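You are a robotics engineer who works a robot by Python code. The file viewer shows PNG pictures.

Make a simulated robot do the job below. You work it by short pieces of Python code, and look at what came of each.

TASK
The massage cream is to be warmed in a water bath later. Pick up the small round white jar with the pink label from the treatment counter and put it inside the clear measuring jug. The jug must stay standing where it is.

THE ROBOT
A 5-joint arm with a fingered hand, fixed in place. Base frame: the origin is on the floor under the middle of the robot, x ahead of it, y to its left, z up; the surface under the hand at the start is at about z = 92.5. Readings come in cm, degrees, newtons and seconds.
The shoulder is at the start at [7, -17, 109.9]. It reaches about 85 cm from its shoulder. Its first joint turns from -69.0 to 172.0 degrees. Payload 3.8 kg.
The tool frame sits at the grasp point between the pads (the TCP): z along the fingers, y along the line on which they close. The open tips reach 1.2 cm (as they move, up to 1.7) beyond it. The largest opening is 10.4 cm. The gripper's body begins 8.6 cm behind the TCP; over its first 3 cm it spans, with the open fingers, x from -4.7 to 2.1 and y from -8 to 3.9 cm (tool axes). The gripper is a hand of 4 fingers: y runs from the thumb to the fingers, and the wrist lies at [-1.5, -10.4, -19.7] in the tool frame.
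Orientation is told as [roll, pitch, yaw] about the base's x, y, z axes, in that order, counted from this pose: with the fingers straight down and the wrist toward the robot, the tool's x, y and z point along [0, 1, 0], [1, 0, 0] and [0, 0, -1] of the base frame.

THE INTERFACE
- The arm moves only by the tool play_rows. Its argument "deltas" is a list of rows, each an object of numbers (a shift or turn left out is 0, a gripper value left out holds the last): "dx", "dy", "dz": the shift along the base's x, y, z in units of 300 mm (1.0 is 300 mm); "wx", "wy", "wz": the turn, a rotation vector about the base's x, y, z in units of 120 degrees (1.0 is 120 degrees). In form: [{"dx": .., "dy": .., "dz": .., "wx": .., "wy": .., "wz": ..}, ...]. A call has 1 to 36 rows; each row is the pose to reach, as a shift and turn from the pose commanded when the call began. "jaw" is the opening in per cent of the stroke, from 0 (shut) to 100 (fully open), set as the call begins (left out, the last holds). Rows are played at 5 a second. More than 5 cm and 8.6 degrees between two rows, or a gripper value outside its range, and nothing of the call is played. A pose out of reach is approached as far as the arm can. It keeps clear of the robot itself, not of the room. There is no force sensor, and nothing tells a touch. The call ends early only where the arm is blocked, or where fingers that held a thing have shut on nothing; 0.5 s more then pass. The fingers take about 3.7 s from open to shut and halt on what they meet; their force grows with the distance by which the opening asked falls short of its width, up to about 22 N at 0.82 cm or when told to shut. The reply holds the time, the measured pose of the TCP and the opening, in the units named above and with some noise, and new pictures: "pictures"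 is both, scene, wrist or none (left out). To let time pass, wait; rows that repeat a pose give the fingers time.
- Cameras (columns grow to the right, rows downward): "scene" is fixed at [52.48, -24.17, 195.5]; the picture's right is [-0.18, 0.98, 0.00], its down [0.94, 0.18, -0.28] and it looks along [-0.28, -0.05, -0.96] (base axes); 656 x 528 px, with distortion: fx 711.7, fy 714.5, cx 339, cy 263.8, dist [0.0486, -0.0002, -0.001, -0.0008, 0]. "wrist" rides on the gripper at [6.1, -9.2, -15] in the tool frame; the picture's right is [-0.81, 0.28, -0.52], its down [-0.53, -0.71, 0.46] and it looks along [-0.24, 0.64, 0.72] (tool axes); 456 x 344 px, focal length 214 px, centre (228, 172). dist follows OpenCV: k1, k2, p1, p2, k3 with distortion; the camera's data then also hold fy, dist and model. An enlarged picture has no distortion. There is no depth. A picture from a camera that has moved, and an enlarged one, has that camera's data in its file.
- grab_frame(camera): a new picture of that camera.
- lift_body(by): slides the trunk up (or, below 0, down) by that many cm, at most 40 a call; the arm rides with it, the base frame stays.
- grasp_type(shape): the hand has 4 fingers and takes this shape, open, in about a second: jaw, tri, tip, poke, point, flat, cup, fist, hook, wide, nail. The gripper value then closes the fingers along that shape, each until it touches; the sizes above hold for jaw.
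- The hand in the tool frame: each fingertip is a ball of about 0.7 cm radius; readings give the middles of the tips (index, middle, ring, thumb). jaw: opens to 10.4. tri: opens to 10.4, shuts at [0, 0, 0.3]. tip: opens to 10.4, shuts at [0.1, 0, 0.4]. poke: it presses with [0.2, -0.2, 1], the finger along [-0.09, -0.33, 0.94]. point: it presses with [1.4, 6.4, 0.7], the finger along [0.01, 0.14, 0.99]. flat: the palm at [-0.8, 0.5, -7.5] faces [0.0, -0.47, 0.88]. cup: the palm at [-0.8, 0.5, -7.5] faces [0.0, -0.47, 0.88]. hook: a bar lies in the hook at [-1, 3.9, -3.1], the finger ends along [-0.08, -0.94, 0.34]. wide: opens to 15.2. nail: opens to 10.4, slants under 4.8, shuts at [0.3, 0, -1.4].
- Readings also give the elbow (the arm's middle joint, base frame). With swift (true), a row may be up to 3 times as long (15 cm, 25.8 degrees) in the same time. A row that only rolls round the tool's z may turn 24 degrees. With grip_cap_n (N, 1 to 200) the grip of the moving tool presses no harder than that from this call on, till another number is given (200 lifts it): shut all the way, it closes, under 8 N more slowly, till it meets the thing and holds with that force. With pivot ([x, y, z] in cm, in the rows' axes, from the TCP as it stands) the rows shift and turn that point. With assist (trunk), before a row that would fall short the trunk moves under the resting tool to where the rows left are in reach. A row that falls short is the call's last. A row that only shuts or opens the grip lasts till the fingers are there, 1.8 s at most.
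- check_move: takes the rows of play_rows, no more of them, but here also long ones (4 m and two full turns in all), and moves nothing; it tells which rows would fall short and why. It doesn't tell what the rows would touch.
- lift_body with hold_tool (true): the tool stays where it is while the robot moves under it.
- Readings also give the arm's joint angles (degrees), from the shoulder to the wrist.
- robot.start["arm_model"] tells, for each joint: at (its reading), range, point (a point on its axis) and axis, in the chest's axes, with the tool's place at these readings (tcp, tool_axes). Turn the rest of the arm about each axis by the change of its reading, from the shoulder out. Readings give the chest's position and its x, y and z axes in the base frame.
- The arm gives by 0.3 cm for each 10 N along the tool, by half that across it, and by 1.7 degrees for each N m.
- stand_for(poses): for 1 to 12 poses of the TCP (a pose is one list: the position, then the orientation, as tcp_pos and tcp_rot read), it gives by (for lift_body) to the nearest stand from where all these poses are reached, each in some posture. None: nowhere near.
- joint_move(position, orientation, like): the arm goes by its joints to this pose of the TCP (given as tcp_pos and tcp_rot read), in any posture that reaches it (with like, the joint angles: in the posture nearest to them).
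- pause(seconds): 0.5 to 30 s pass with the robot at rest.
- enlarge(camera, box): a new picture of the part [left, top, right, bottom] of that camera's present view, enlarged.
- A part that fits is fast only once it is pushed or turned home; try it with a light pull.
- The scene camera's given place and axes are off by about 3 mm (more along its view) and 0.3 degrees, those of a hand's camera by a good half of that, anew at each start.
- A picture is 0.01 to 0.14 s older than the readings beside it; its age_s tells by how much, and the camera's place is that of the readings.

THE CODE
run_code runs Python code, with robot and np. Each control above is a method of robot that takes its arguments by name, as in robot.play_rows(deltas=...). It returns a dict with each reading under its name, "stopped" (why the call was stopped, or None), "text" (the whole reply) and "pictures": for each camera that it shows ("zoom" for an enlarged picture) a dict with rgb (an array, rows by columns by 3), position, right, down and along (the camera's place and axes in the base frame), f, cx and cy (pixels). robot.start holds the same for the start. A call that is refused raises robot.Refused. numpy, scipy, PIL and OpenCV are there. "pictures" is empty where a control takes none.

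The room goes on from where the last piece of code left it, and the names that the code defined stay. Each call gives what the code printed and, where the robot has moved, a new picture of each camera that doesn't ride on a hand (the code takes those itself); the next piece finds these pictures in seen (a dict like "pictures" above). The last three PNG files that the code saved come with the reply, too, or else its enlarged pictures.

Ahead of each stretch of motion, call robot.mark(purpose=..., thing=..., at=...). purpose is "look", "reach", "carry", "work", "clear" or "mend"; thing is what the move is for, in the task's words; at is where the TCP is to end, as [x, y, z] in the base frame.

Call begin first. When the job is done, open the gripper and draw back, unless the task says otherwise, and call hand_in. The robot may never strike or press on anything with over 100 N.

Request:
begin()

```text
The code runs in /workdir/runs/start0.
time: 0.0
tcp_pos: [62.38, -27.76, 131.95]
tcp_rot: [-0.1, -0.1, -0.1]
grip_width: 10.37
shape: jaw
fingertips: [[0.59, 5.78, 0.26], [-1.15, 5.91, 0.4], [-2.85, 5.85, 0.0], [0.01, -5.88, 0.18]]
joint angles: [126.9, 11.4, 0.0, 12.7, 0.0, -102.6, -11.4]
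elbow: [31.74, -23.55, 132.36]
trunk travel left (down, up): [-55.1, 38.9]
chest position: [0.09, -0.03, 109.87]
chest axes: [[1.0, 0.0, -0.0001], [0.0, 1.0, 0.0002], [0.0001, -0.0002, 1.0]]
at 0 s; pictures: scene
```

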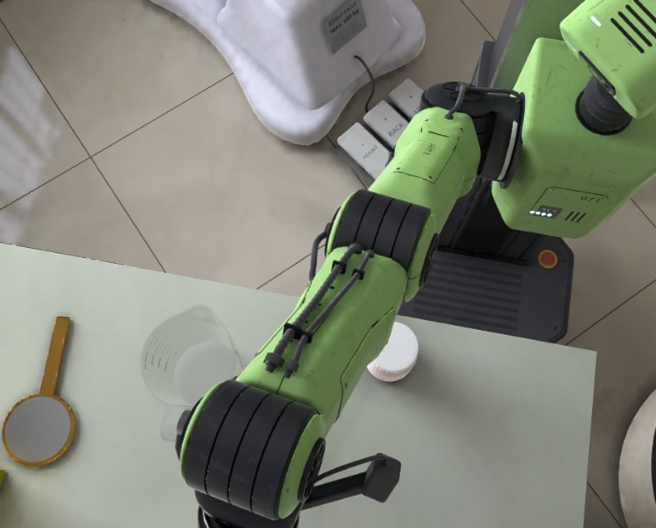

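```python
from PIL import Image
s=robot.start
for k,v in s.items():
    if k!='pictures': print(k,v)
for k,p in s['pictures'].items():
    print(k,{a:b for a,b in p.items() if a!='rgb'})
w=robot.grab_frame(camera='wrist')
p=w['pictures']['wrist'];print({a:b for a,b in p.items() if a!='rgb'})
W0=p
Image.fromarray(p['rgb']).resize((1368,1032),Image.BICUBIC).save('w0.png')
z1=robot.enlarge(camera='scene',box=[120,290,280,450])['pictures']['zoom']
z2=robot.enlarge(camera='scene',box=[340,300,450,400])['pictures']['zoom']
for n,z in (('z1',z1),('z2',z2)):
    Image.fromarray(z['rgb']).save(n+'.png');print(z['rgb'].shape,{a:b for a,b in z.items() if a!='rgb'})
```

```text
stopped None
text time: 0.0
tcp_pos: [62.38, -27.76, 131.95]
tcp_rot: [-0.1, -0.1, -0.1]
grip_width: 10.37
shape: jaw
fingertips: [[0.59, 5.78, 0.26], [-1.15, 5.91, 0.4], [-2.85, 5.85, 0.0], [0.01, -5.88, 0.18]]
joint angles: [126.9, 11.4, 0.0, 12.7, 0.0, -102.6, -11.4]
elbow: [31.74, -23.55, 132.36]
trunk travel left (down, up): [-55.1, 38.9]
chest position: [0.09, -0.03, 109.87]
chest axes: [[1.0, 0.0, -0.0001], [0.0, 1.0, 0.0002], [0.0001, -0.0002, 1.0]]
time 0.0
tcp_pos [62.38, -27.76, 131.95]
tcp_rot [-0.1, -0.1, -0.1]
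grip_width 10.37
shape jaw
fingertips [[0.59, 5.78, 0.26], [-1.15, 5.91, 0.4], [-2.85, 5.85, 0.0], [0.01, -5.88, 0.18]]
joint angles [126.9, 11.4, 0.0, 12.7, 0.0, -102.6, -11.4]
elbow [31.74, -23.55, 132.36]
trunk travel left (down, up) [-55.1, 38.9]
chest position [0.09, -0.03, 109.87]
chest axes [[1.0, 0.0, -0.0001], [0.0, 1.0, 0.0002], [0.0001, -0.0002, 1.0]]
arm_model {'at': [126.93, 11.37, 0.0, 12.71, 0.0, -102.65, -11.37], 'range': [[-66.0, 170.0], [-23.0, 147.0], [0.0, 0.0], [2.0, 144.0], [0.0, 0.0], [-115.0, 115.0], [-172.0, 172.0]], 'point': [[6.99, -10.02, 0.01], [6.99, -16.94, 0.01], [14.97, -18.95, 6.01], [31.82, -23.63, 22.38], [39.8, -25.5, 27.26], [51.99, -29.2, 41.73], [55.3, -29.2, 37.34]], 'axis': [[0.0, -1.0, 0.0002], [0.6009, -0.0001, -0.7993], [0.0, 0.0, 0.0], [-0.1575, -0.9804, -0.1183], [0.0, 0.0, 0.0], [-0.1575, -0.9804, -0.1183], [0.6018, -0.0004, -0.7987]], 'slides': [False, False, False, False, False, False, False], 'tcp': [62.43, -27.71, 22.01], 'tool_axes': [[0.0001, 1.0, -0.0004], [1.0, -0.0001, 0.0], [0.0, -0.0004, -1.0]]}
scene {'position': array([ 52.48, -24.17, 195.5 ]), 'right': array([-0.1829,  0.9831,  0.    ]), 'down': array([ 0.943 ,  0.1755, -0.2828]), 'along': array([-0.278 , -0.0517, -0.9592]), 'f': 711.7, 'cx': 339.0, 'cy': 263.8, 'fy': 714.5, 'dist': array([ 0.0486, -0.0002, -0.001 , -0.0008,  0.    ]), 'model': 'radial', 'age_s': 0.074}
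wrist {'position': array([ 53.34, -21.67, 146.79]), 'right': array([ 0.2757, -0.8105,  0.5168]), 'down': array([-0.7133, -0.5329, -0.4551]), 'along': array([ 0.6443, -0.2431, -0.7251]), 'f': 214.3, 'cx': 228.0, 'cy': 172.0, 'age_s': 0.097}
{'position': array([ 53.34, -21.67, 146.79]), 'right': array([ 0.2757, -0.8105,  0.5168]), 'down': array([-0.7133, -0.5329, -0.4551]), 'along': array([ 0.6443, -0.2431, -0.7251]), 'f': 214.3, 'cx': 228.0, 'cy': 172.0, 'age_s': 0.097}
(527, 656, 3) {'position': array([ 52.48, -24.17, 195.5 ]), 'right': array([-0.1829,  0.9831,  0.    ]), 'down': array([ 0.943 ,  0.1755, -0.2828]), 'along': array([-0.278 , -0.0517, -0.9592]), 'f': 2361.6, 'cx': 786.9, 'cy': -86.5, 'age_s': 0.074}
(527, 656, 3) {'position': array([ 52.48, -24.17, 195.5 ]), 'right': array([-0.1829,  0.9831,  0.    ]), 'down': array([ 0.943 ,  0.1755, -0.2828]), 'along': array([-0.278 , -0.0517, -0.9592]), 'f': 3773.5, 'cx': 31.3, 'cy': -191.3, 'age_s': 0.074}
at 0 s; pictures: w0.png, z1.png, z2.png
```

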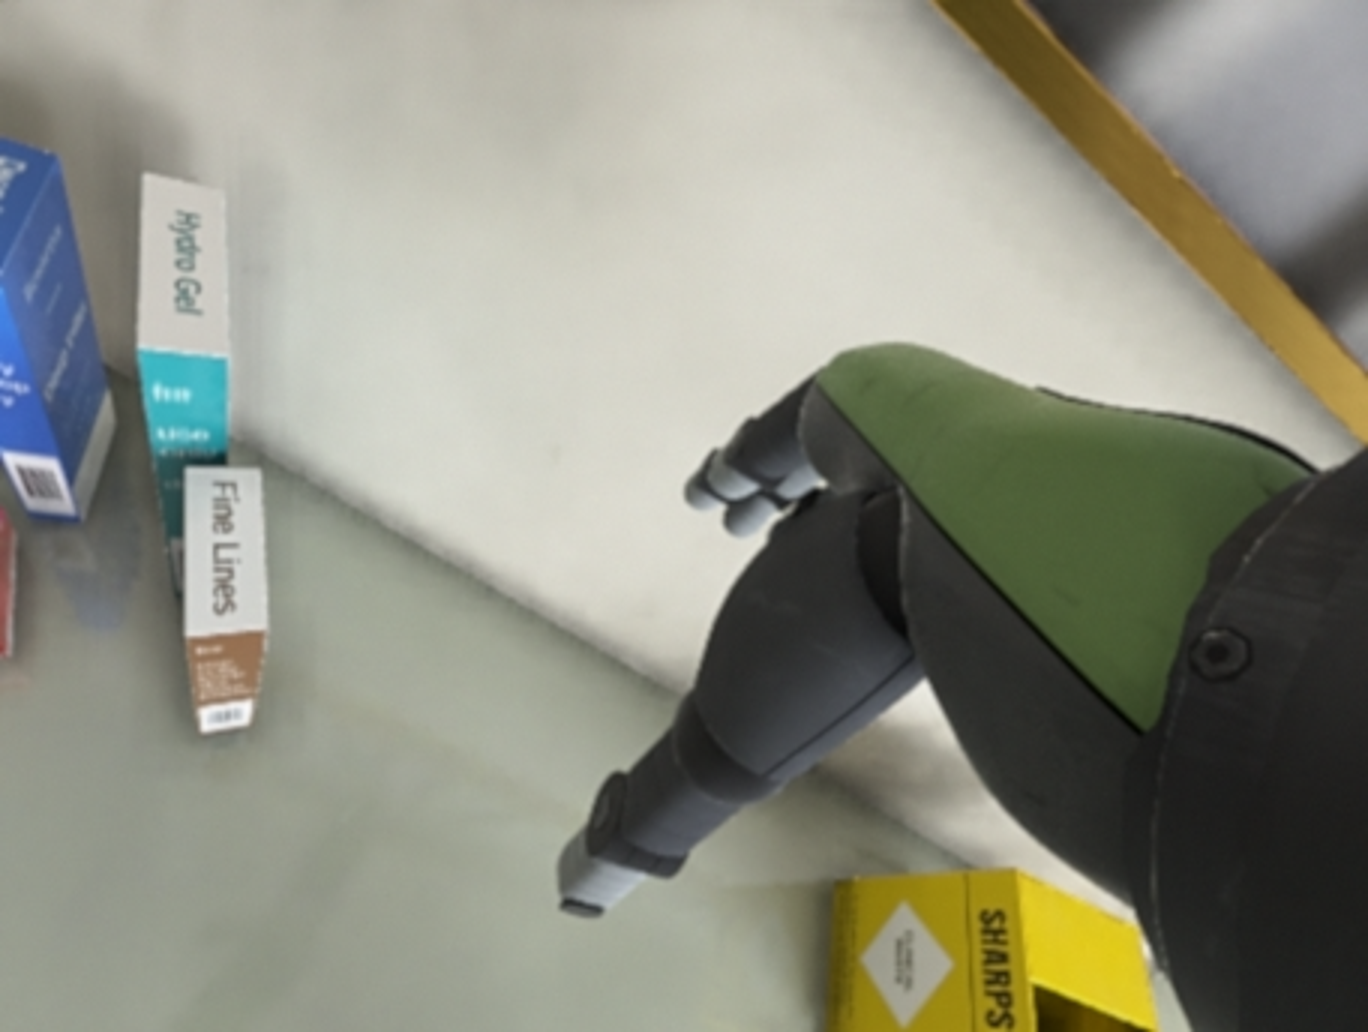

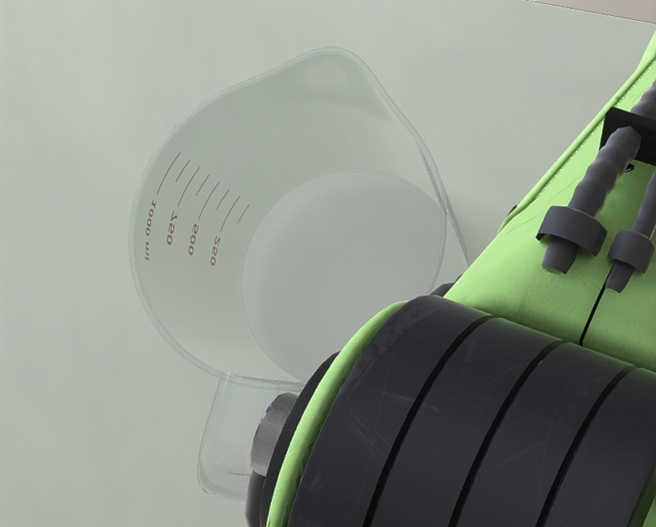

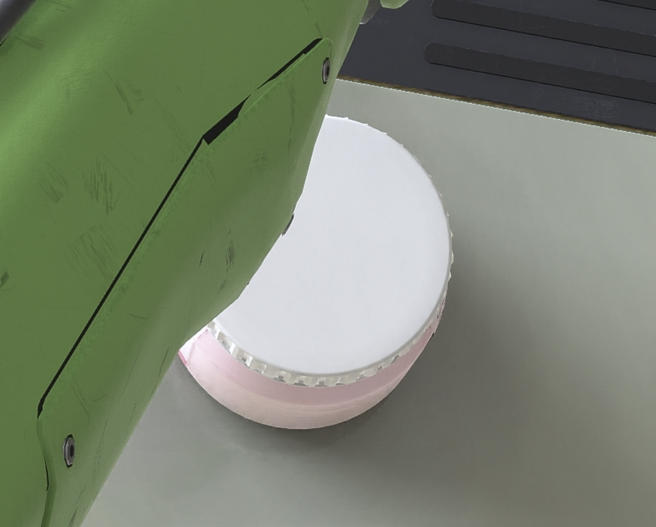

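```python
import cv2
def ray(p,u,v):
    if 'dist' in p and p.get('dist') is not None:
        K=np.array([[p['f'],0,p['cx']],[0,p['fy'],p['cy']],[0,0,1]])
        x,y=cv2.undistortPoints(np.array([[[u,v]]],float),K,np.array(p['dist']))[0,0]
    else:
        x=(u-p['cx'])/p['f'];y=(v-p['cy'])/p['f']
    return np.array(p['along'])+x*np.array(p['right'])+y*np.array(p['down'])
def onz(p,u,v,z):
    d=ray(p,u,v);o=np.array(p['position']);return o+d*(z-o[2])/d[2]
def proj(p,P):
    d=np.atleast_2d(P)-p['position'];zc=d@p['along'];x=d@p['right']/zc;y=d@p['down']/zc
    if p.get('dist') is not None:
        k1,k2,p1,p2,k3=p['dist'];r2=x*x+y*y;k=1+k1*r2+k2*r2*r2
        x,y=x*k+2*p1*x*y+p2*(r2+2*x*x),y*k+p1*(r2+2*y*y)+2*p2*x*y
    return np.c_[p['cx']+p['f']*x,p['cy']+p.get('fy',p['f'])*y]
def circ(P):
    P=np.array(P)[:,:2];A=np.c_[2*P,np.ones(len(P))];s=np.linalg.lstsq(A,(P**2).sum(1),rcond=None)[0]
    r=np.sqrt(s[2]+s[0]**2+s[1]**2);return s[:2].round(2),round(r,2),np.round(np.linalg.norm(P-s[:2],axis=1)-r,2)
lid=[(330,116),(385,133),(425,170),(448,220),(452,260),(437,318),(400,358),(350,376),(300,376),(255,360),(222,330)]
bot=[(182,358),(205,392),(250,420),(300,429),(350,419),(392,390)]
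print('jar bottom',circ([onz(z2,*q,92.5) for q in bot]))
for z in (96,97,98,99,100): print(z,circ([onz(z2,*q,z) for q in lid]))
jb=[(243,280),(255,232),(290,192),(330,173),(370,169),(410,180),(250,325),(275,362)]
print('jug bottom',circ([onz(z1,*q,92.9) for q in jb]))
rim=[(130,240),(138,185),(165,135),(200,103),(138,295),(165,340),(215,374),(270,388),(447,220),(440,265),(437,175)]
for z in (102,104,105,106,107,108,110): print(z,circ([onz(z1,*q,z) for q in rim]))
S=s['pictures']['scene']
for q in [(0,243),(300,296),(596,351),(585,527)]: print(onz(S,*q,92.5))
z3=robot.enlarge(camera='scene',box=[130,298,260,418])['pictures']['zoom']
im=z3['rgb'].astype(float);im=np.clip((im-140)*4,0,255).astype(np.uint8)
Image.fromarray(im).resize((1312,1054),Image.BICUBIC).save('z3.png')
Image.fromarray(S['rgb']).resize((1312,1056),Image.BICUBIC).save('s.png')
```

```text
jar bottom (array([ 35.07, -20.02]), np.float64(3.56), array([-0.02,  0.03, -0.  , -0.01, -0.  ,  0.01]))
96 (array([ 34.16, -19.73]), np.float64(3.51), array([ 0.03,  0.03, -0.03, -0.06, -0.04,  0.05,  0.06, -0.01, -0.02,
        0.01, -0.03]))
97 (array([ 34.34, -19.77]), np.float64(3.48), array([ 0.03,  0.03, -0.03, -0.06, -0.04,  0.05,  0.06, -0.01, -0.02,
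        0.01, -0.03]))
98 (array([ 34.53, -19.82]), np.float64(3.44), array([ 0.03,  0.03, -0.03, -0.06, -0.04,  0.05,  0.06, -0.01, -0.02,
        0.01, -0.03]))
99 (array([ 34.71, -19.86]), np.float64(3.41), array([ 0.03,  0.03, -0.03, -0.05, -0.04,  0.05,  0.06, -0.01, -0.02,
        0.01, -0.03]))
100 (array([ 34.9, -19.9]), np.float64(3.37), array([ 0.03,  0.03, -0.03, -0.05, -0.04,  0.05,  0.06, -0.01, -0.02,
        0.01, -0.03]))
jug bottom (array([ 42.37, -45.12]), np.float64(4.81), array([-0.01,  0.04, -0.  , -0.03, -0.01,  0.03,  0.  , -0.01]))
102 (array([ 41.78, -46.35]), np.float64(6.29), array([-0.07, -0.01,  0.04,  0.01,  0.02,  0.04, -0.03,  0.  ,  0.05,
        0.02, -0.07]))
104 (array([ 42.01, -45.87]), np.float64(6.16), array([-0.07, -0.01,  0.04,  0.01,  0.02,  0.04, -0.03,  0.  ,  0.05,
        0.02, -0.07]))
105 (array([ 42.12, -45.63]), np.float64(6.09), array([-0.07, -0.01,  0.04,  0.01,  0.02,  0.04, -0.03,  0.  ,  0.05,
        0.02, -0.07]))
106 (array([ 42.24, -45.4 ]), np.float64(6.03), array([-0.07, -0.01,  0.04,  0.01,  0.02,  0.04, -0.03,  0.  ,  0.05,
        0.02, -0.07]))
107 (array([ 42.35, -45.16]), np.float64(5.96), array([-0.07, -0.01,  0.04,  0.01,  0.02,  0.04, -0.03,  0.  ,  0.04,
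        0.02, -0.07]))
108 (array([ 42.47, -44.92]), np.float64(5.89), array([-0.07, -0.01,  0.04,  0.01,  0.02,  0.04, -0.03,  0.  ,  0.04,
        0.02, -0.07]))
110 (array([ 42.7 , -44.45]), np.float64(5.76), array([-0.06, -0.01,  0.03,  0.01,  0.02,  0.04, -0.03,  0.  ,  0.04,
        0.02, -0.07]))
[ 28.78099011 -80.42173439  92.5       ]
[ 28.58425633 -34.51798839  92.5       ]
[28.72456521  9.26919961 92.5       ]
[52.79961672  9.63413309 92.5       ]
at 0 s; pictures: z3.png, s.png
```

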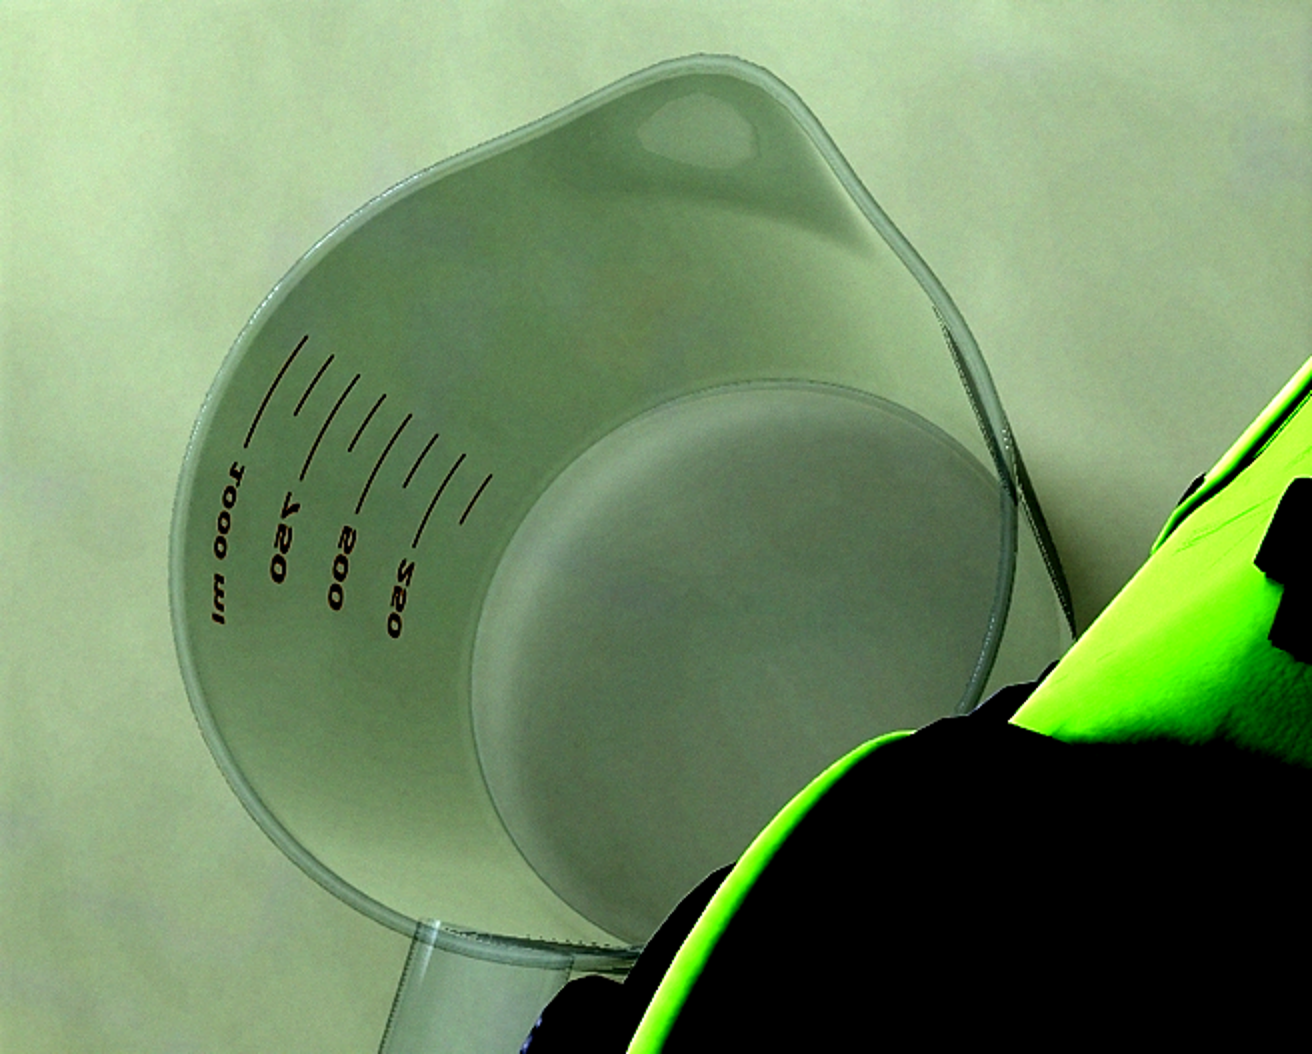

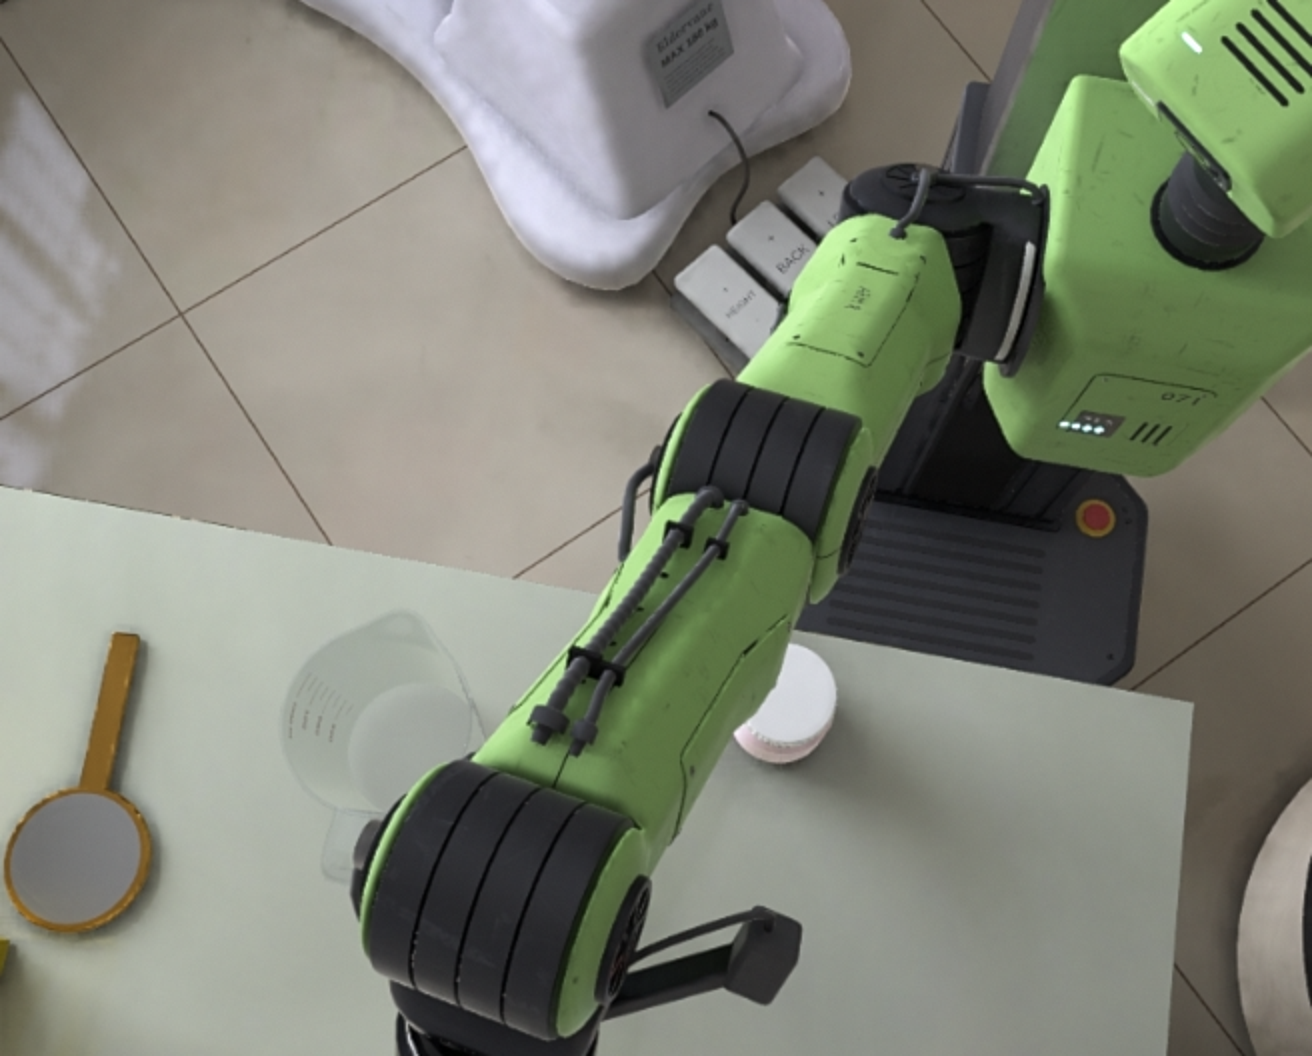

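```python
from scipy.spatial.transform import Rotation as Rot
from scipy.optimize import least_squares
AM=s['arm_model'];R0=np.array([[0,1,0],[1,0,0],[0,0,-1]],float).T
def Rof(rpy): return Rot.from_euler('xyz',rpy,degrees=True).as_matrix()@R0
def rpyof(R): return Rot.from_matrix(R@R0.T).as_euler('xyz',degrees=True)
def fk(q,h):
    R=np.eye(3);t=np.zeros(3);pts=[]
    for i in range(7):
        a=np.array(AM['axis'][i]);p=np.array(AM['point'][i]);pts.append(R@p+t+[0,0,h])
        if np.linalg.norm(a)<.5: continue
        Ri=Rot.from_rotvec(a/np.linalg.norm(a)*np.radians(q[i]-AM['at'][i])).as_matrix()
        t=R@(p-Ri@p)+t;R=R@Ri
    return R@np.array(AM['tcp'])+t+[0,0,h],R@np.array(AM['tool_axes']).T,np.array(pts)
J=[0,1,3,5,6]
def full(x):
    q=np.zeros(7);q[J]=x;return q
def ik(P,h,up=(0,0,-1),x0=(20,20,100,-80,0)):
    up=np.array(up,float)
    lo=[AM['range'][j][0] for j in J];hi=[AM['range'][j][1] for j in J]
    def f(x):
        p,R,_=fk(full(x),h);return np.r_[p-P,30*(R@up-[0,0,1])]
    r=least_squares(f,x0,bounds=(lo,hi));p,R,pts=fk(full(r.x),h)
    return r.x,np.abs(r.fun).max(),rpyof(R),pts
np.set_printoptions(precision=2,suppress=True,linewidth=160)
for name,P in (('jar',[35,-20,99]),('jar up',[35,-20,117]),('jug up',[42.3,-45.1,117]),('jug',[42.3,-45.1,99.5])):
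    print(name)
    for h in (110,120,125,130,135,140,148):
        x,e,rpy,pts=ik(np.array(P),h);print(h,x,round(e,2),rpy,'elbow',pts[3])
zw=robot.enlarge(camera='wrist',box=[210,105,330,195])['pictures']['zoom']
zt=robot.enlarge(camera='wrist',box=[150,150,360,310])['pictures']['zoom']
def gam(a,g=.6): return (255*(a/255.)**g).astype(np.uint8)
def save(p,n,k=2,g=1):
    a=gam(p['rgb'],g);Image.fromarray(a).resize((a.shape[1]*k,a.shape[0]*k),Image.BICUBIC).save(n)
save(zw,'zw.png',2,.6);save(zt,'zt.png',2,.6);print(zw['rgb'].shape)
T=np.array(s['tcp_pos']);R=Rof(s['tcp_rot'])
tips=T+np.array(s['fingertips'])@R.T
print(proj(zw,tips)*2,proj(zt,tips)*2)
```

```text
jar
110 [  19.07    9.16  144.   -115.     10.77] 11.2 [ -0.58 -11.89 -10.04] elbow [ 20.74 -22.35  79.3 ]
120 [   9.74    9.44  144.   -115.     13.55] 7.22 [ -0.7   -2.81 -12.09] elbow [ 15.57 -22.51  87.5 ]
125 [   5.71    9.82  144.   -115.     15.71] 5.25 [ -0.65   1.02 -13.85] elbow [ 13.26 -22.74  92.02]
130 [  -0.25   10.36  144.   -111.35   18.03] 3.32 [ -0.46   3.14 -15.13] elbow [  9.81 -23.05  96.6 ]
135 [-12.75  10.93 144.   -96.07  18.07] 0.99 [ -0.08   0.65 -12.29] elbow [  2.52 -23.39 101.84]
140 [-19.83  10.84 139.4  -83.49  17.12] 0.0 [  0.     0.   -10.11] elbow [ -1.54 -23.33 107.64]
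148 [-23.82   9.13 125.29 -65.03  13.98] 0.0 [ 0.    0.   -7.54] elbow [ -3.84 -22.33 116.15]
jar up
110 [  40.35    9.64  144.   -115.      8.2 ] 16.4 [  0.43 -32.94  -9.34] elbow [ 30.92 -22.63  86.42]
120 [  27.88    9.26  144.   -115.      9.4 ] 14.05 [ -0.28 -20.58  -9.34] elbow [ 25.28 -22.41  91.77]
125 [  22.23    9.17  144.   -115.     10.2 ] 12.34 [ -0.49 -15.    -9.7 ] elbow [ 22.41 -22.36  95.1 ]
130 [  17.06    9.17  144.   -115.     11.21] 10.42 [ -0.63  -9.91 -10.33] elbow [ 19.65 -22.36  98.84]
135 [  12.35    9.29  144.   -115.     12.54] 8.43 [ -0.69  -5.32 -11.3 ] elbow [ 17.05 -22.43 102.91]
140 [   8.08    9.57  144.   -115.     14.33] 6.43 [ -0.69  -1.22 -12.72] elbow [ 14.63 -22.59 107.28]
148 [  -0.25   10.36  144.   -111.35   18.03] 3.32 [ -0.46   3.14 -15.13] elbow [  9.81 -23.05 114.6 ]
jug up
110 [ 132.42   40.33    2.   -115.    -61.92] 6.7 [ 2.44  8.79 28.09] elbow [ 24.1  -38.91 129.66]
120 [  53.68   43.24   98.06 -115.     28.11] 11.07 [ -3.17 -12.58 -56.  ] elbow [ 28.67 -40.21 107.75]
125 [  40.1    43.61  108.   -115.     39.16] 9.53 [ -2.84 -14.03 -58.72] elbow [ 25.09 -40.36 108.12]
130 [  29.49   43.59  114.3  -115.     48.23] 7.5 [ -2.25 -13.45 -61.02] elbow [ 21.67 -40.35 110.07]
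135 [  21.68   43.2   117.25 -115.     55.94] 5.76 [ -1.65 -11.51 -64.16] elbow [ 18.88 -40.19 113.11]
140 [  16.12   42.4   117.48 -115.     63.03] 4.5 [ -1.11  -8.84 -68.67] elbow [ 16.79 -39.84 116.75]
148 [  10.74   40.22  113.36 -115.     74.81] 2.08 [ -0.4   -3.97 -79.47] elbow [ 14.73 -38.87 123.1 ]
jug
110 [  34.42   43.64  111.61 -115.     43.9 ] 8.54 [ -2.56 -13.96 -59.81] elbow [ 23.32 -40.38  91.42]
120 [  18.65   42.85  117.66 -115.     59.52] 5.17 [ -1.37 -10.23 -66.23] elbow [ 17.76 -40.04  97.38]
125 [  14.02   41.84  116.75 -115.     66.55] 3.79 [ -0.87  -7.36 -71.52] elbow [ 15.99 -39.59 101.19]
130 [  10.97   40.39  113.77 -115.     74.02] 2.24 [ -0.43  -4.28 -78.64] elbow [ 14.82 -38.95 105.19]
135 [   9.4    38.43  108.65 -115.     82.68] 0.62 [ -0.1   -1.18 -88.19] elbow [ 14.25 -38.05 109.26]
140 [   5.22   36.93  104.59 -106.64   84.02] 0.0 [ -0.     0.   -86.45] elbow [ 12.41 -37.35 113.26]
148 [ -3.23  35.24  97.61 -81.44  73.29] 0.0 [  0.     0.   -67.12] elbow [  8.38 -36.54 120.16]
(344, 456, 3)
[[ 193.01  453.94]
 [ 291.3   520.73]
 [ 404.14  576.21]
 [ -86.56 1394.96]] [[371.6   62.2 ]
 [427.22  99.99]
 [491.07 131.38]
 [213.42 594.66]]
at 0 s; pictures: zw.png, zt.png
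```

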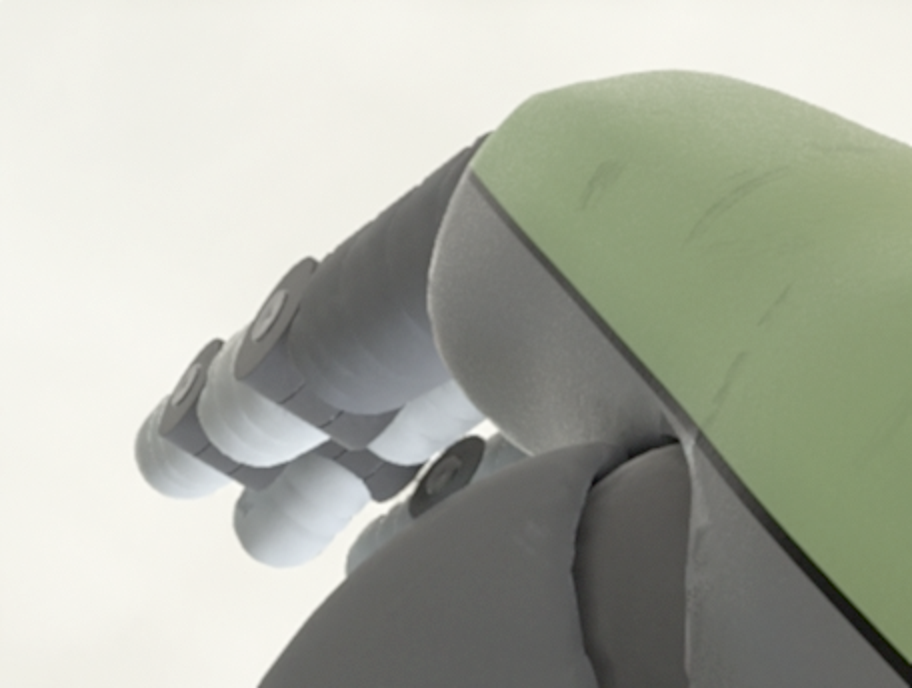

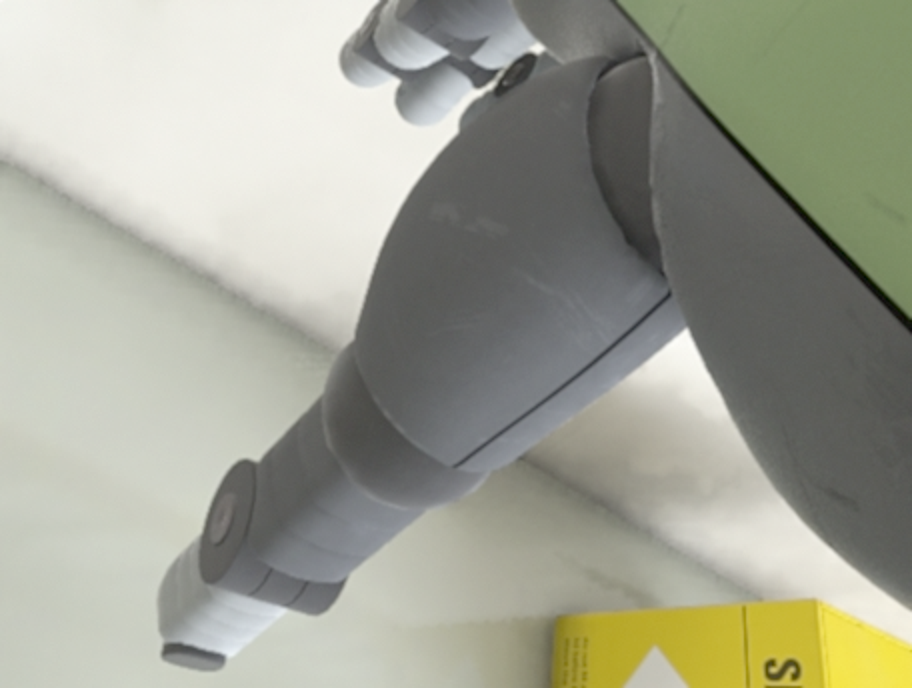

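```python
def toolray(p,u,v,T,R):
    return R.T@(p['position']-T),R.T@ray(p,u,v)
def atx(p,u,v,x,T=T,R=R):
    o,d=toolray(p,u,v,T,R);return o+d*(x-o[0])/d[0]
for n,p,u,v,xs in (('iDIP',zw,185,385,(1.3,1.5,1.7)),('iPIP',zw,270,317,(1.6,1.8,2.0)),('rDIP',zw,443,474,(-1.9,-2.1,-2.3)),('tIP',zt,222,520,(.8,1,1.2,1.5)),('tMCP',zt,405,425,(0,.3,.6,1)),('tCMC',zt,620,190,(0,.3,.6,1))):
    print(n,[atx(p,u/2,v/2,x) for x in xs])
# thumb IP cylinder ends, MCP ball size
for a,b in (((228,520),(320,560)),((325,385),(480,480)),((245,460),(212,582))):
    d1=ray(zt,a[0]/2,a[1]/2);d2=ray(zt,b[0]/2,b[1]/2);print(np.arccos(d1@d2/np.linalg.norm(d1)/np.linalg.norm(d2)))
for pit in (0,-5,-10,-15):
  for rol in (-5,0,5):
    up=Rof([rol,pit,0]).T@[0,0,1]
    print('pitch',pit,'roll',rol,up)
    for name,P in (('jar',[35,-20,99]),('jar up',[35,-20,108]),('jug up',[42.3,-45.1,115]),('jug mid',[42.3,-45.1,107]),('jug',[42.3,-45.1,99.5])):
        x,e,rpy,pts=ik(np.array(P),148.5,up);print('  ',name,x,round(e,2),rpy)
```

```text
iDIP [array([ 1.3 ,  6.  , -0.49]), array([ 1.5 ,  5.37, -1.1 ]), array([ 1.7 ,  4.74, -1.7 ])]
iPIP [array([ 1.6 ,  4.7 , -3.35]), array([ 1.8 ,  4.09, -3.87]), array([ 2.  ,  3.47, -4.38])]
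rDIP [array([-1.9 ,  5.83, -1.94]), array([-2.1 ,  6.2 , -1.62]), array([-2.3 ,  6.58, -1.29])]
tIP [array([ 0.8 , -5.21, -1.14]), array([ 1.  , -5.35, -1.66]), array([ 1.2 , -5.5 , -2.19]), array([ 1.5 , -5.72, -2.97])]
tMCP [array([ 0.  , -3.99, -4.32]), array([ 0.3 , -4.24, -4.84]), array([ 0.6 , -4.49, -5.37]), array([ 1.  , -4.82, -6.06])]
tCMC [array([ 0.  , -1.73, -7.99]), array([ 0.3 , -2.09, -8.33]), array([ 0.6 , -2.46, -8.67]), array([ 1.  , -2.94, -9.12])]
0.0971131723456438
0.17934703072216862
0.11159198435356998
pitch 0 roll -5 [-0.09  0.   -1.  ]
   jar [-23.66   8.02 124.39 -63.88   3.92] 0.0 [-5.    0.    0.07]
   jar up [-19.01   9.72 140.18 -84.63   7.03] 0.0 [-5.   0.  -2.5]
   jug up [  10.82   39.18  110.24 -115.     70.07] 1.05 [ -5.45  -1.95 -77.35]
   jug mid [   4.13   36.83  103.85 -102.14   72.61] 0.0 [ -5.     0.   -75.09]
   jug [ -3.16  34.93  96.69 -78.74  62.46] 0.0 [ -5.     0.   -57.48]
pitch 0 roll 0 [ 0.  0. -1.]
   jar [-23.9    9.01 124.33 -63.98  13.78] 0.0 [ 0.    0.   -7.42]
   jar up [-19.38  10.92 140.2  -84.77  17.29] 0.0 [  0.     0.   -10.31]
   jug up [   9.84   39.28  110.99 -115.     79.01] 1.27 [ -0.22  -2.42 -84.02]
   jug mid [   3.95   36.76  104.03 -103.69   82.95] 0.0 [  0.     0.   -84.16]
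   jug [ -3.58  35.09  96.95 -79.82  72.49] 0.0 [ -0.     0.   -65.94]
pitch 0 roll 5 [ 0.09  0.   -1.  ]
   jar [-24.65   9.99 124.27 -62.97  23.38] 0.0 [  5.     0.   -14.53]
   jar up [-20.42  12.15 140.32 -83.73  27.3 ] 0.0 [  5.     0.   -17.65]
   jug up [   8.57   39.55  112.17 -115.     88.02] 1.3 [  5.14  -2.47 -90.5 ]
   jug mid [   2.67   37.03  105.16 -103.48   91.63] 0.0 [  5.     0.   -90.29]
   jug [ -4.89  35.53  97.74 -79.16  81.22] 0.0 [  5.     0.   -72.04]
pitch -5 roll -5 [-0.09  0.09 -0.99]
   jar [-26.89   8.71 124.24 -55.43   4.18] 0.0 [-5.   -5.    1.25]
   jar up [-23.36  10.94 140.71 -75.71   7.62] 0.0 [-5.   -5.   -0.93]
   jug up [   7.28   41.4   114.5  -112.95   69.96] 0.0 [ -5.    -5.   -73.61]
   jug mid [ -3.6   40.23 109.48 -90.32  66.08] 0.0 [ -5.    -5.   -59.22]
   jug [ -9.75  37.89  99.86 -66.01  56.78] 0.0 [ -5.    -5.   -43.41]
pitch -5 roll 0 [ 0.    0.09 -1.  ]
   jar [-27.08   9.66 124.14 -55.47  12.92] 0.0 [ 0.   -5.   -5.25]
   jar up [-23.69  12.14 140.67 -75.75  16.75] 0.0 [ 0.   -5.   -7.68]
   jug up [   7.07   41.4   114.7  -114.24   78.87] 0.0 [ -0.    -5.   -81.37]
   jug mid [ -3.92  40.35 109.68 -91.39  74.95] 0.0 [  0.    -5.   -66.79]
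   jug [-10.19  38.18  99.98 -66.61  65.46] 0.0 [  0.    -5.   -50.52]
pitch -5 roll 5 [ 0.09  0.09 -0.99]
   jar [-27.68  10.63 123.95 -54.48  21.49] 0.0 [  5.    -5.   -11.48]
   jar up [-24.59  13.44 140.62 -74.66  25.75] 0.0 [  5.    -5.   -14.06]
   jug up [   6.03   41.68  115.58 -114.36   87.05] 0.0 [  5.    -5.   -87.41]
   jug mid [ -5.14  40.85 110.36 -90.97  83.15] 0.0 [  5.    -5.   -72.56]
   jug [-11.37  38.8  100.3  -65.6   73.46] 0.0 [  5.    -5.   -55.97]
pitch -10 roll -5 [-0.09  0.17 -0.98]
   jar [-29.83   9.48 123.44 -46.61   4.53] 0.0 [ -5.   -10.     2.49]
   jar up [-27.63  12.57 140.55 -66.14   8.53] 0.0 [ -5.   -10.     0.85]
   jug up [   0.19   44.95  119.6  -103.55   67.56] 0.0 [ -5.   -10.   -62.24]
   jug mid [-11.65  45.03 112.92 -77.07  64.06] 0.0 [ -5.   -10.   -45.95]
   jug [-15.96  41.52 100.76 -51.68  53.57] 0.0 [ -5.   -10.   -30.84]
pitch -10 roll 0 [ 0.    0.17 -0.98]
   jar [-29.98  10.41 123.31 -46.6   12.37] 0.0 [  0.   -10.    -3.28]
   jar up [-27.91  13.82 140.45 -66.09  16.79] 0.0 [  0.   -10.    -5.07]
   jug up [  -0.07   45.04  119.76 -104.58   75.43] 0.0 [  0.   -10.   -69.08]
   jug mid [-12.03  45.29 113.03 -77.79  71.93] 0.0 [  0.   -10.   -52.56]
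   jug [-16.37  41.91 100.7  -51.87  61.23] 0.0 [ -0.   -10.   -36.98]
pitch -10 roll 5 [ 0.09  0.17 -0.98]
   jar [-30.44  11.35 123.01 -45.64  20.1 ] 0.0 [  5.   -10.    -8.82]
   jar up [-28.69  15.2  140.26 -64.97  25.  ] 0.0 [  5.   -10.   -10.66]
   jug up [  -1.13   45.52  120.37 -104.5    83.1 ] 0.0 [  5.   -10.   -74.68]
   jug mid [-13.34  46.13 113.36 -76.86  79.63] 0.0 [  5.  -10.  -57.6]
   jug [-17.39  42.65 100.56 -50.41  68.47] 0.0 [  5.   -10.   -41.71]
pitch -15 roll -5 [-0.08  0.26 -0.96]
   jar [-32.38  10.3  122.01 -37.52   4.92] 0.0 [ -5.   -15.     3.79]
   jar up [-31.66  14.72 139.66 -56.03   9.79] 0.0 [ -5.   -15.     2.99]
   jug up [ -8.13  50.49 123.4  -92.48  69.04] 0.0 [ -5.   -15.   -51.84]
   jug mid [-22.83  54.78 113.7  -56.25  66.25] 0.0 [ -5.   -15.   -28.75]
   jug [-21.46  45.63  98.99 -34.84  51.25] 0.0 [ -5.   -15.   -18.18]
pitch -15 roll 0 [ 0.    0.26 -0.97]
   jar [-32.49  11.21 121.84 -37.48  12.02] 0.0 [ -0.   -15.    -1.41]
   jar up [-31.91  16.05 139.51 -55.88  17.35] 0.0 [ -0.   -15.    -2.25]
   jug up [ -8.41  50.63 123.5  -93.33  76.12] 0.0 [  0.   -15.   -58.04]
   jug mid [-23.41  55.37 113.61 -56.28  73.44] 0.0 [  0.   -15.   -34.32]
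   jug [-21.77  46.02  98.72 -34.71  58.03] 0.0 [ -0.  -15.  -23.6]
pitch -15 roll 5 [ 0.08  0.26 -0.96]
   jar [-32.83  12.12 121.47 -36.56  19.04] 0.0 [  5.   -15.    -6.42]
   jar up [-32.55  17.56 139.2  -54.72  24.9 ] 0.0 [  5.   -15.    -7.18]
   jug up [ -9.61  51.43 123.89 -92.93  83.45] 0.0 [  5.   -15.   -63.11]
   jug mid [-26.02  58.21 113.03 -51.97  81.31] 0.0 [  5.   -15.   -36.43]
   jug [-22.48  46.7   98.1  -32.92  64.45] 0.0 [  5.  -15.  -27.8]
at 0 s; pictures: none, as the robot has not moved
```

```python
def row(P,R,P0,R0_):
    d=(np.array(P)-P0)/30;w=Rot.from_matrix(R@R0_.T).as_rotvec(degrees=True)/120
    return dict(dx=d[0],dy=d[1],dz=d[2],wx=w[0],wy=w[1],wz=w[2])
Pc=np.array([62.43,-27.73,131.9]);Rc=Rof([0,0,0])
def tr(f,**k):
    try: print(f(**k)['text'])
    except robot.Refused as e: print('REF',e)
tr(robot.stand_for,poses=[[35,-20,99,0,0,-10]])
tr(robot.stand_for,poses=[[35,-20,99,0,0,-7.5],[35,-20,108,0,0,-10.3],[42.3,-45.1,99.5,0,0,-66]])
for P,rpy in (([35,-20,106],[0,0,-10]),([62.4,-27.7,131.9],[0,0,-10]),([62.4,-27.7,131.9],[0,0,-3]),([62.4,-27.7,122],[0,0,0]),([62.4,-27.7,104],[0,0,0]),([62.4,-20,104],[0,0,0])):
    print(P,rpy);tr(robot.check_move,deltas=[row(P,Rof(rpy),Pc,Rc)])
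for P,pit in (([62.4,-27.7,131.9],0),([62,-20,122],-5),([58,-20,122],-15)):
  print(P)
  for h in (110,115,120,125,130,135,140,148):
    x,e,rpy,pts=ik(np.array(P),h,Rof([0,pit,0]).T@[0,0,1],x0=(90,10,50,-100,0));print(h,x,round(e,2),rpy,'elbow',pts[3])
print(onz(W0,240/3,440/3,92.5),onz(W0,680/3,695/3,92.5),onz(W0,225/3,732/3,92.5),onz(W0,835/3,882/3,92.5))
```

```text
by: 30.0
by: None
[35, -20, 106] [0, 0, -10]
would fall short: row 1 (row 1: the arm is stretched; short by 38.4 cm and 10.0 degrees; the last pose is in reach with the trunk moved by 35.0 cm; with assist the robot looks for a place from which the rows are in reach)
fingertips at the last pose, as now bent (base frame): [[40.8, -20.4, 105.7], [40.6, -22.1, 105.6], [40.3, -23.8, 106.0], [29.2, -19.0, 105.8]]
[62.4, -27.7, 131.9] [0, 0, -10]
would fall short: row 1 (row 1: the arm is stretched; short by 0.3 cm and 7.0 degrees; no clear posture reaches the last pose from here; with assist the robot looks for a place from which the rows are in reach)
fingertips at the last pose, as now bent (base frame): [[68.2, -28.1, 131.6], [68.0, -29.8, 131.5], [67.7, -31.5, 131.9], [56.6, -26.7, 131.7]]
[62.4, -27.7, 131.9] [0, 0, -3]
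every row is in reach
fingertips at the last pose, as now bent (base frame): [[68.2, -27.4, 131.6], [68.2, -29.1, 131.5], [68.2, -30.8, 131.9], [56.5, -27.4, 131.7]]
[62.4, -27.7, 122] [0, 0, 0]
would fall short: row 1 (row 1: the arm is stretched; short by 9.7 cm and 0.0 degrees; the last pose is in reach with the trunk moved by -10.0 cm; with assist the robot looks for a place from which the rows are in reach)
fingertips at the last pose, as now bent (base frame): [[68.2, -27.1, 121.7], [68.3, -28.8, 121.6], [68.3, -30.5, 122.0], [56.5, -27.7, 121.8]]
[62.4, -27.7, 104] [0, 0, 0]
would fall short: row 1 (row 1: the arm is stretched; short by 27.7 cm and 0.0 degrees; no clear posture reaches the last pose from here; it does with the tool turned by [-21.0, -21.0, 0.0] degrees about the base axes; with assist the robot looks for a place from which the rows are in reach)
fingertips at the last pose, as now bent (base frame): [[68.2, -27.1, 103.7], [68.3, -28.8, 103.6], [68.3, -30.5, 104.0], [56.5, -27.7, 103.8]]
[62.4, -20, 104] [0, 0, 0]
would fall short: row 1 (row 1: the arm is stretched; short by 28.7 cm and 0.0 degrees; no clear posture reaches the last pose from here; with assist the robot looks for a place from which the rows are in reach)
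fingertips at the last pose, as now bent (base frame): [[68.2, -19.4, 103.7], [68.3, -21.1, 103.6], [68.3, -22.8, 104.0], [56.5, -20.0, 103.8]]
[62.4, -27.7, 131.9]
110 [ 123.92   11.29   19.11 -105.99  -10.44] 0.0 [-0.    0.   -1.03] elbow [ 32.97 -23.59 131.05]
115 [ 109.32   11.58   42.3  -115.     -6.62] 0.98 [-0.13  0.57 -5.61] elbow [ 37.4  -23.75 128.81]
120 [ 100.86   11.93   50.53 -115.     -4.38] 2.67 [-0.36  0.76 -8.2 ] elbow [ 39.06 -23.96 129.18]
125 [  90.57   12.34   61.69 -115.     -1.07] 3.75 [ -0.53  -0.26 -11.49] elbow [ 40.13 -24.2  128.3 ]
130 [  79.72   12.81   73.58 -115.      2.76] 3.78 [ -0.56  -1.62 -14.75] elbow [ 40.1  -24.47 127.02]
135 [  69.94   13.24   83.45 -115.      6.47] 2.89 [ -0.44  -2.12 -17.48] elbow [ 39.05 -24.72 126.46]
140 [  61.69   13.61   90.67 -115.      9.94] 1.54 [ -0.25  -1.51 -19.84] elbow [ 37.45 -24.93 126.97]
148 [  50.63   13.95   96.57 -111.98   14.73] 0.0 [ -0.     0.   -22.73] elbow [ 34.34 -25.13 129.4 ]
[62, -20, 122]
110 [  96.05    4.49   61.26 -115.     -1.47] 4.23 [-0.53 -5.3  -3.33] elbow [ 40.34 -19.6  116.52]
115 [  84.73    4.67   74.37 -115.     -0.12] 4.68 [-0.53 -7.13 -4.5 ] elbow [ 40.96 -19.71 114.85]
120 [  74.25    4.89   85.81 -115.      1.32] 3.99 [-0.4  -8.14 -5.58] elbow [ 40.35 -19.84 113.68]
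125 [  65.4     5.1    94.29 -115.      2.67] 2.69 [-0.25 -7.82 -6.5 ] elbow [ 38.97 -19.96 113.62]
130 [  58.      5.29  100.27 -115.      3.94] 1.16 [-0.1  -6.47 -7.35] elbow [ 37.23 -20.08 114.61]
135 [  51.38    5.45  103.93 -113.56    5.1 ] 0.0 [-0.   -5.   -8.06] elbow [ 35.25 -20.17 116.23]
140 [  44.34    5.47  104.89 -107.52    5.87] 0.0 [-0.  -5.  -8.2] elbow [ 32.73 -20.18 117.91]
148 [ 34.36   5.4  103.33 -96.02   6.68] 0.0 [-0.   -5.   -8.04] elbow [ 28.51 -20.14 121.78]
[58, -20, 122]
110 [  83.23    5.08   89.18 -115.      0.18] 6.32 [ -0.49 -20.45  -4.97] elbow [ 40.92 -19.95 108.96]
115 [  72.45    5.41  100.72 -115.      1.56] 5.37 [ -0.33 -21.26  -5.87] elbow [ 40.11 -20.15 107.64]
120 [  63.42    5.71  109.03 -115.      2.81] 3.99 [ -0.2  -20.61  -6.55] elbow [ 38.53 -20.32 107.54]
125 [  55.75    5.98  114.97 -115.      3.95] 2.44 [ -0.1  -18.94  -7.14] elbow [ 36.57 -20.48 108.45]
130 [  49.19    6.21  119.1  -115.      5.02] 0.87 [ -0.03 -16.58  -7.69] elbow [ 34.47 -20.62 110.19]
135 [  42.27    6.4   121.37 -111.99    6.02] 0.0 [  0.   -15.    -8.04] elbow [ 31.88 -20.73 112.04]
140 [  34.18    6.52  121.63 -104.2     6.86] 0.0 [  0.   -15.    -7.92] elbow [ 28.39 -20.8  113.77]
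148 [ 22.76   6.56 118.79 -89.95   7.69] 0.0 [  0.   -15.    -7.31] elbow [ 22.77 -20.82 118.05]
[81.76 -1.62 92.5 ] [ 81.53 -46.21  92.5 ] [ 62.39 -14.86  92.5 ] [ 72.4  -68.03  92.5 ]
at 0 s; pictures: scene
```

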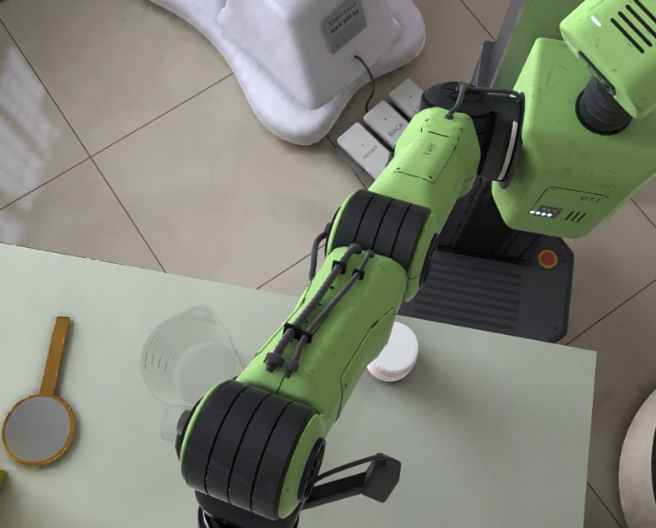

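```python
upv=lambda pit,rol=0: Rof([rol,pit,0]).T@[0,0,1]
P1=np.array([59,-18.5,127.]);pit1=-23
for h in (109.9,113,116,120,125,130,135,140,148.5):
    x,e,rpy,pts=ik(P1,h,upv(pit1),x0=(90,10,50,-100,0));print(h,x,round(e,2),rpy,'elbow',pts[3])
q0=np.array(AM['at'])[J];q1=ik(P1,109.9,upv(pit1),x0=(90,10,50,-100,0))[0]
ease=lambda n:[(1-np.cos(np.pi*(i+1)/n))/2 for i in range(n)]
rows=[]
for t in ease(9):
    p,Rr,pts=fk(full(q0+(q1-q0)*t),109.9);print(p,rpyof(Rr),pts[3]);rows.append(row(p,Rr,Pc,Rc))
tr(robot.check_move,deltas=rows)
```

```text
109.9 [  88.56    3.27   89.84 -115.     -0.17] 3.87 [ -0.27 -26.41  -3.08] elbow [ 40.95 -18.88 112.02]
113 [  82.29    3.41   96.62 -115.      0.3 ] 3.77 [ -0.22 -26.94  -3.41] elbow [ 40.97 -18.96 111.4 ]
116 [  76.58    3.55  102.44 -115.      0.75] 3.42 [ -0.17 -27.06  -3.71] elbow [ 40.64 -19.04 111.03]
120 [  69.56    3.73  109.01 -115.      1.36] 2.68 [ -0.11 -26.64  -4.05] elbow [ 39.77 -19.15 110.96]
125 [  61.71    3.95  115.53 -115.      2.08] 1.5 [ -0.04 -25.32  -4.43] elbow [ 38.22 -19.28 111.56]
130 [  54.79    4.16  120.4  -115.      2.77] 0.17 [ -0.   -23.3   -4.78] elbow [ 36.36 -19.41 112.9 ]
135 [  46.31    4.34  123.19 -109.64    3.47] 0.0 [ -0.   -23.    -4.88] elbow [ 33.52 -19.51 113.77]
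140 [  37.73    4.5   124.33 -102.22    4.12] 0.0 [  0.   -23.    -4.82] elbow [ 30.04 -19.61 115.05]
148.5 [ 24.47   4.67 122.58 -87.23   4.92] 0.0 [  0.   -23.    -4.41] elbow [ 23.7  -19.71 118.94]
[ 62.78 -27.56 132.  ] [-0.27 -0.76 -0.3 ] [ 32.29 -23.49 131.79]
[ 63.67 -27.05 132.16] [-0.89 -2.98 -1.05] [ 33.58 -23.08 130.33]
[ 64.71 -26.08 132.18] [-1.63 -6.44 -1.9 ] [ 35.39 -22.45 127.93]
[ 65.44 -24.65 131.82] [ -2.16 -10.75  -2.56] [ 37.3  -21.68 124.77]
[ 65.53 -22.91 130.98] [ -2.25 -15.38  -2.89] [ 38.92 -20.85 121.18]
[ 64.96 -21.2  129.78] [ -1.85 -19.75  -2.99] [ 40.04 -20.07 117.64]
[ 64.03 -19.8  128.53] [ -1.16 -23.3   -3.02] [ 40.65 -19.44 114.67]
[ 63.2  -18.91 127.59] [ -0.53 -25.61  -3.06] [ 40.89 -19.02 112.71]
[ 62.87 -18.61 127.25] [ -0.27 -26.41  -3.08] [ 40.95 -18.88 112.02]
every row is in reach
fingertips at the last pose, as now bent (base frame): [[68.2, -18.3, 129.6], [68.3, -20.0, 129.5], [68.0, -21.7, 129.9], [57.7, -18.3, 124.4]]
at 0 s; pictures: scene
```

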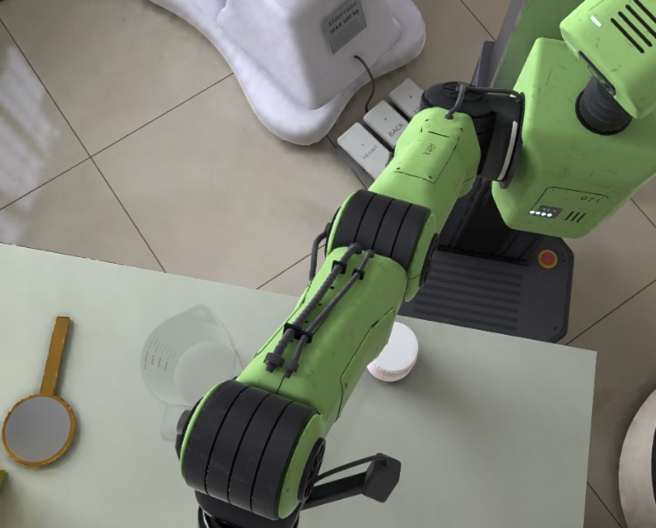

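```python
P1=np.array([63,-19.5,127.]);pit1=-29
for h in (109.9,113,116,120,125,130,135,140,148.5):
    x,e,rpy,pts=ik(P1,h,upv(pit1),x0=(90,10,50,-100,0));print(h,x,round(e,2),rpy,'elbow',pts[3])
q1=ik(P1,109.9,upv(pit1),x0=(90,10,50,-100,0))[0]
rows=[]
for t in ease(7):
    q=q0+(q1-q0)*t; q[3]=q0[3]+(q1[3]-q0[3])*min(1,t*3)
    p,Rr,pts=fk(full(q),109.9);print(p,rpyof(Rr),pts[3]);rows.append(row(p,Rr,Pc,Rc))
tr(robot.check_move,deltas=rows)
```

```text
109.9 [  86.63    4.26   92.71 -113.36    0.28] 0.0 [ -0.   -29.    -4.37] elbow [ 40.97 -19.46 110.88]
113 [  81.41    4.41   97.82 -113.27    0.73] 0.0 [  0.   -29.    -4.66] elbow [ 40.91 -19.55 110.88]
116 [  76.39    4.57  102.2  -112.65    1.18] 0.0 [  0.   -29.    -4.92] elbow [ 40.58 -19.64 110.92]
120 [  69.69    4.77  107.22 -111.01    1.82] 0.0 [ -0.   -29.    -5.22] elbow [ 39.75 -19.76 111.05]
125 [  61.31    5.02  112.21 -107.65    2.64] 0.0 [  0.   -29.    -5.48] elbow [ 38.08 -19.91 111.37]
130 [  52.94    5.26  115.75 -102.85    3.47] 0.0 [ -0.   -29.    -5.62] elbow [ 35.75 -20.05 112.  ]
135 [ 44.71   5.48 117.8  -96.71   4.27] 0.0 [  0.  -29.   -5.6] elbow [ 32.87 -20.19 113.08]
140 [ 36.85   5.67 118.31 -89.38   4.97] 0.0 [ -0.   -29.    -5.44] elbow [ 29.62 -20.3  114.75]
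148.5 [ 25.07   5.83 115.63 -74.94   5.79] 0.0 [  0.   -29.    -4.85] elbow [ 23.98 -20.4  119.17]
[ 62.69 -27.44 131.84] [-0.25 -0.33 -0.45] [ 32.62 -23.43 131.42]
[ 63.13 -26.52 131.38] [-0.79 -1.31 -1.53] [ 34.68 -22.85 128.88]
[ 63.62 -24.96 130.36] [-1.44 -4.58 -2.79] [ 37.2  -22.02 124.85]
[ 64.65 -23.14 129.58] [ -1.84 -13.45  -3.73] [ 39.29 -21.09 119.98]
[ 64.35 -21.28 128.43] [ -1.32 -21.48  -4.1 ] [ 40.47 -20.25 115.35]
[ 63.46 -19.96 127.41] [ -0.43 -27.03  -4.28] [ 40.9  -19.67 112.06]
[ 63.  -19.5 127. ] [ -0.   -29.    -4.37] [ 40.97 -19.46 110.88]
every row is in reach
fingertips at the last pose, as now bent (base frame): [[68.3, -19.3, 129.5], [68.3, -21.0, 129.5], [67.9, -22.7, 129.9], [58.0, -19.1, 124.0]]
at 0 s; pictures: scene
```

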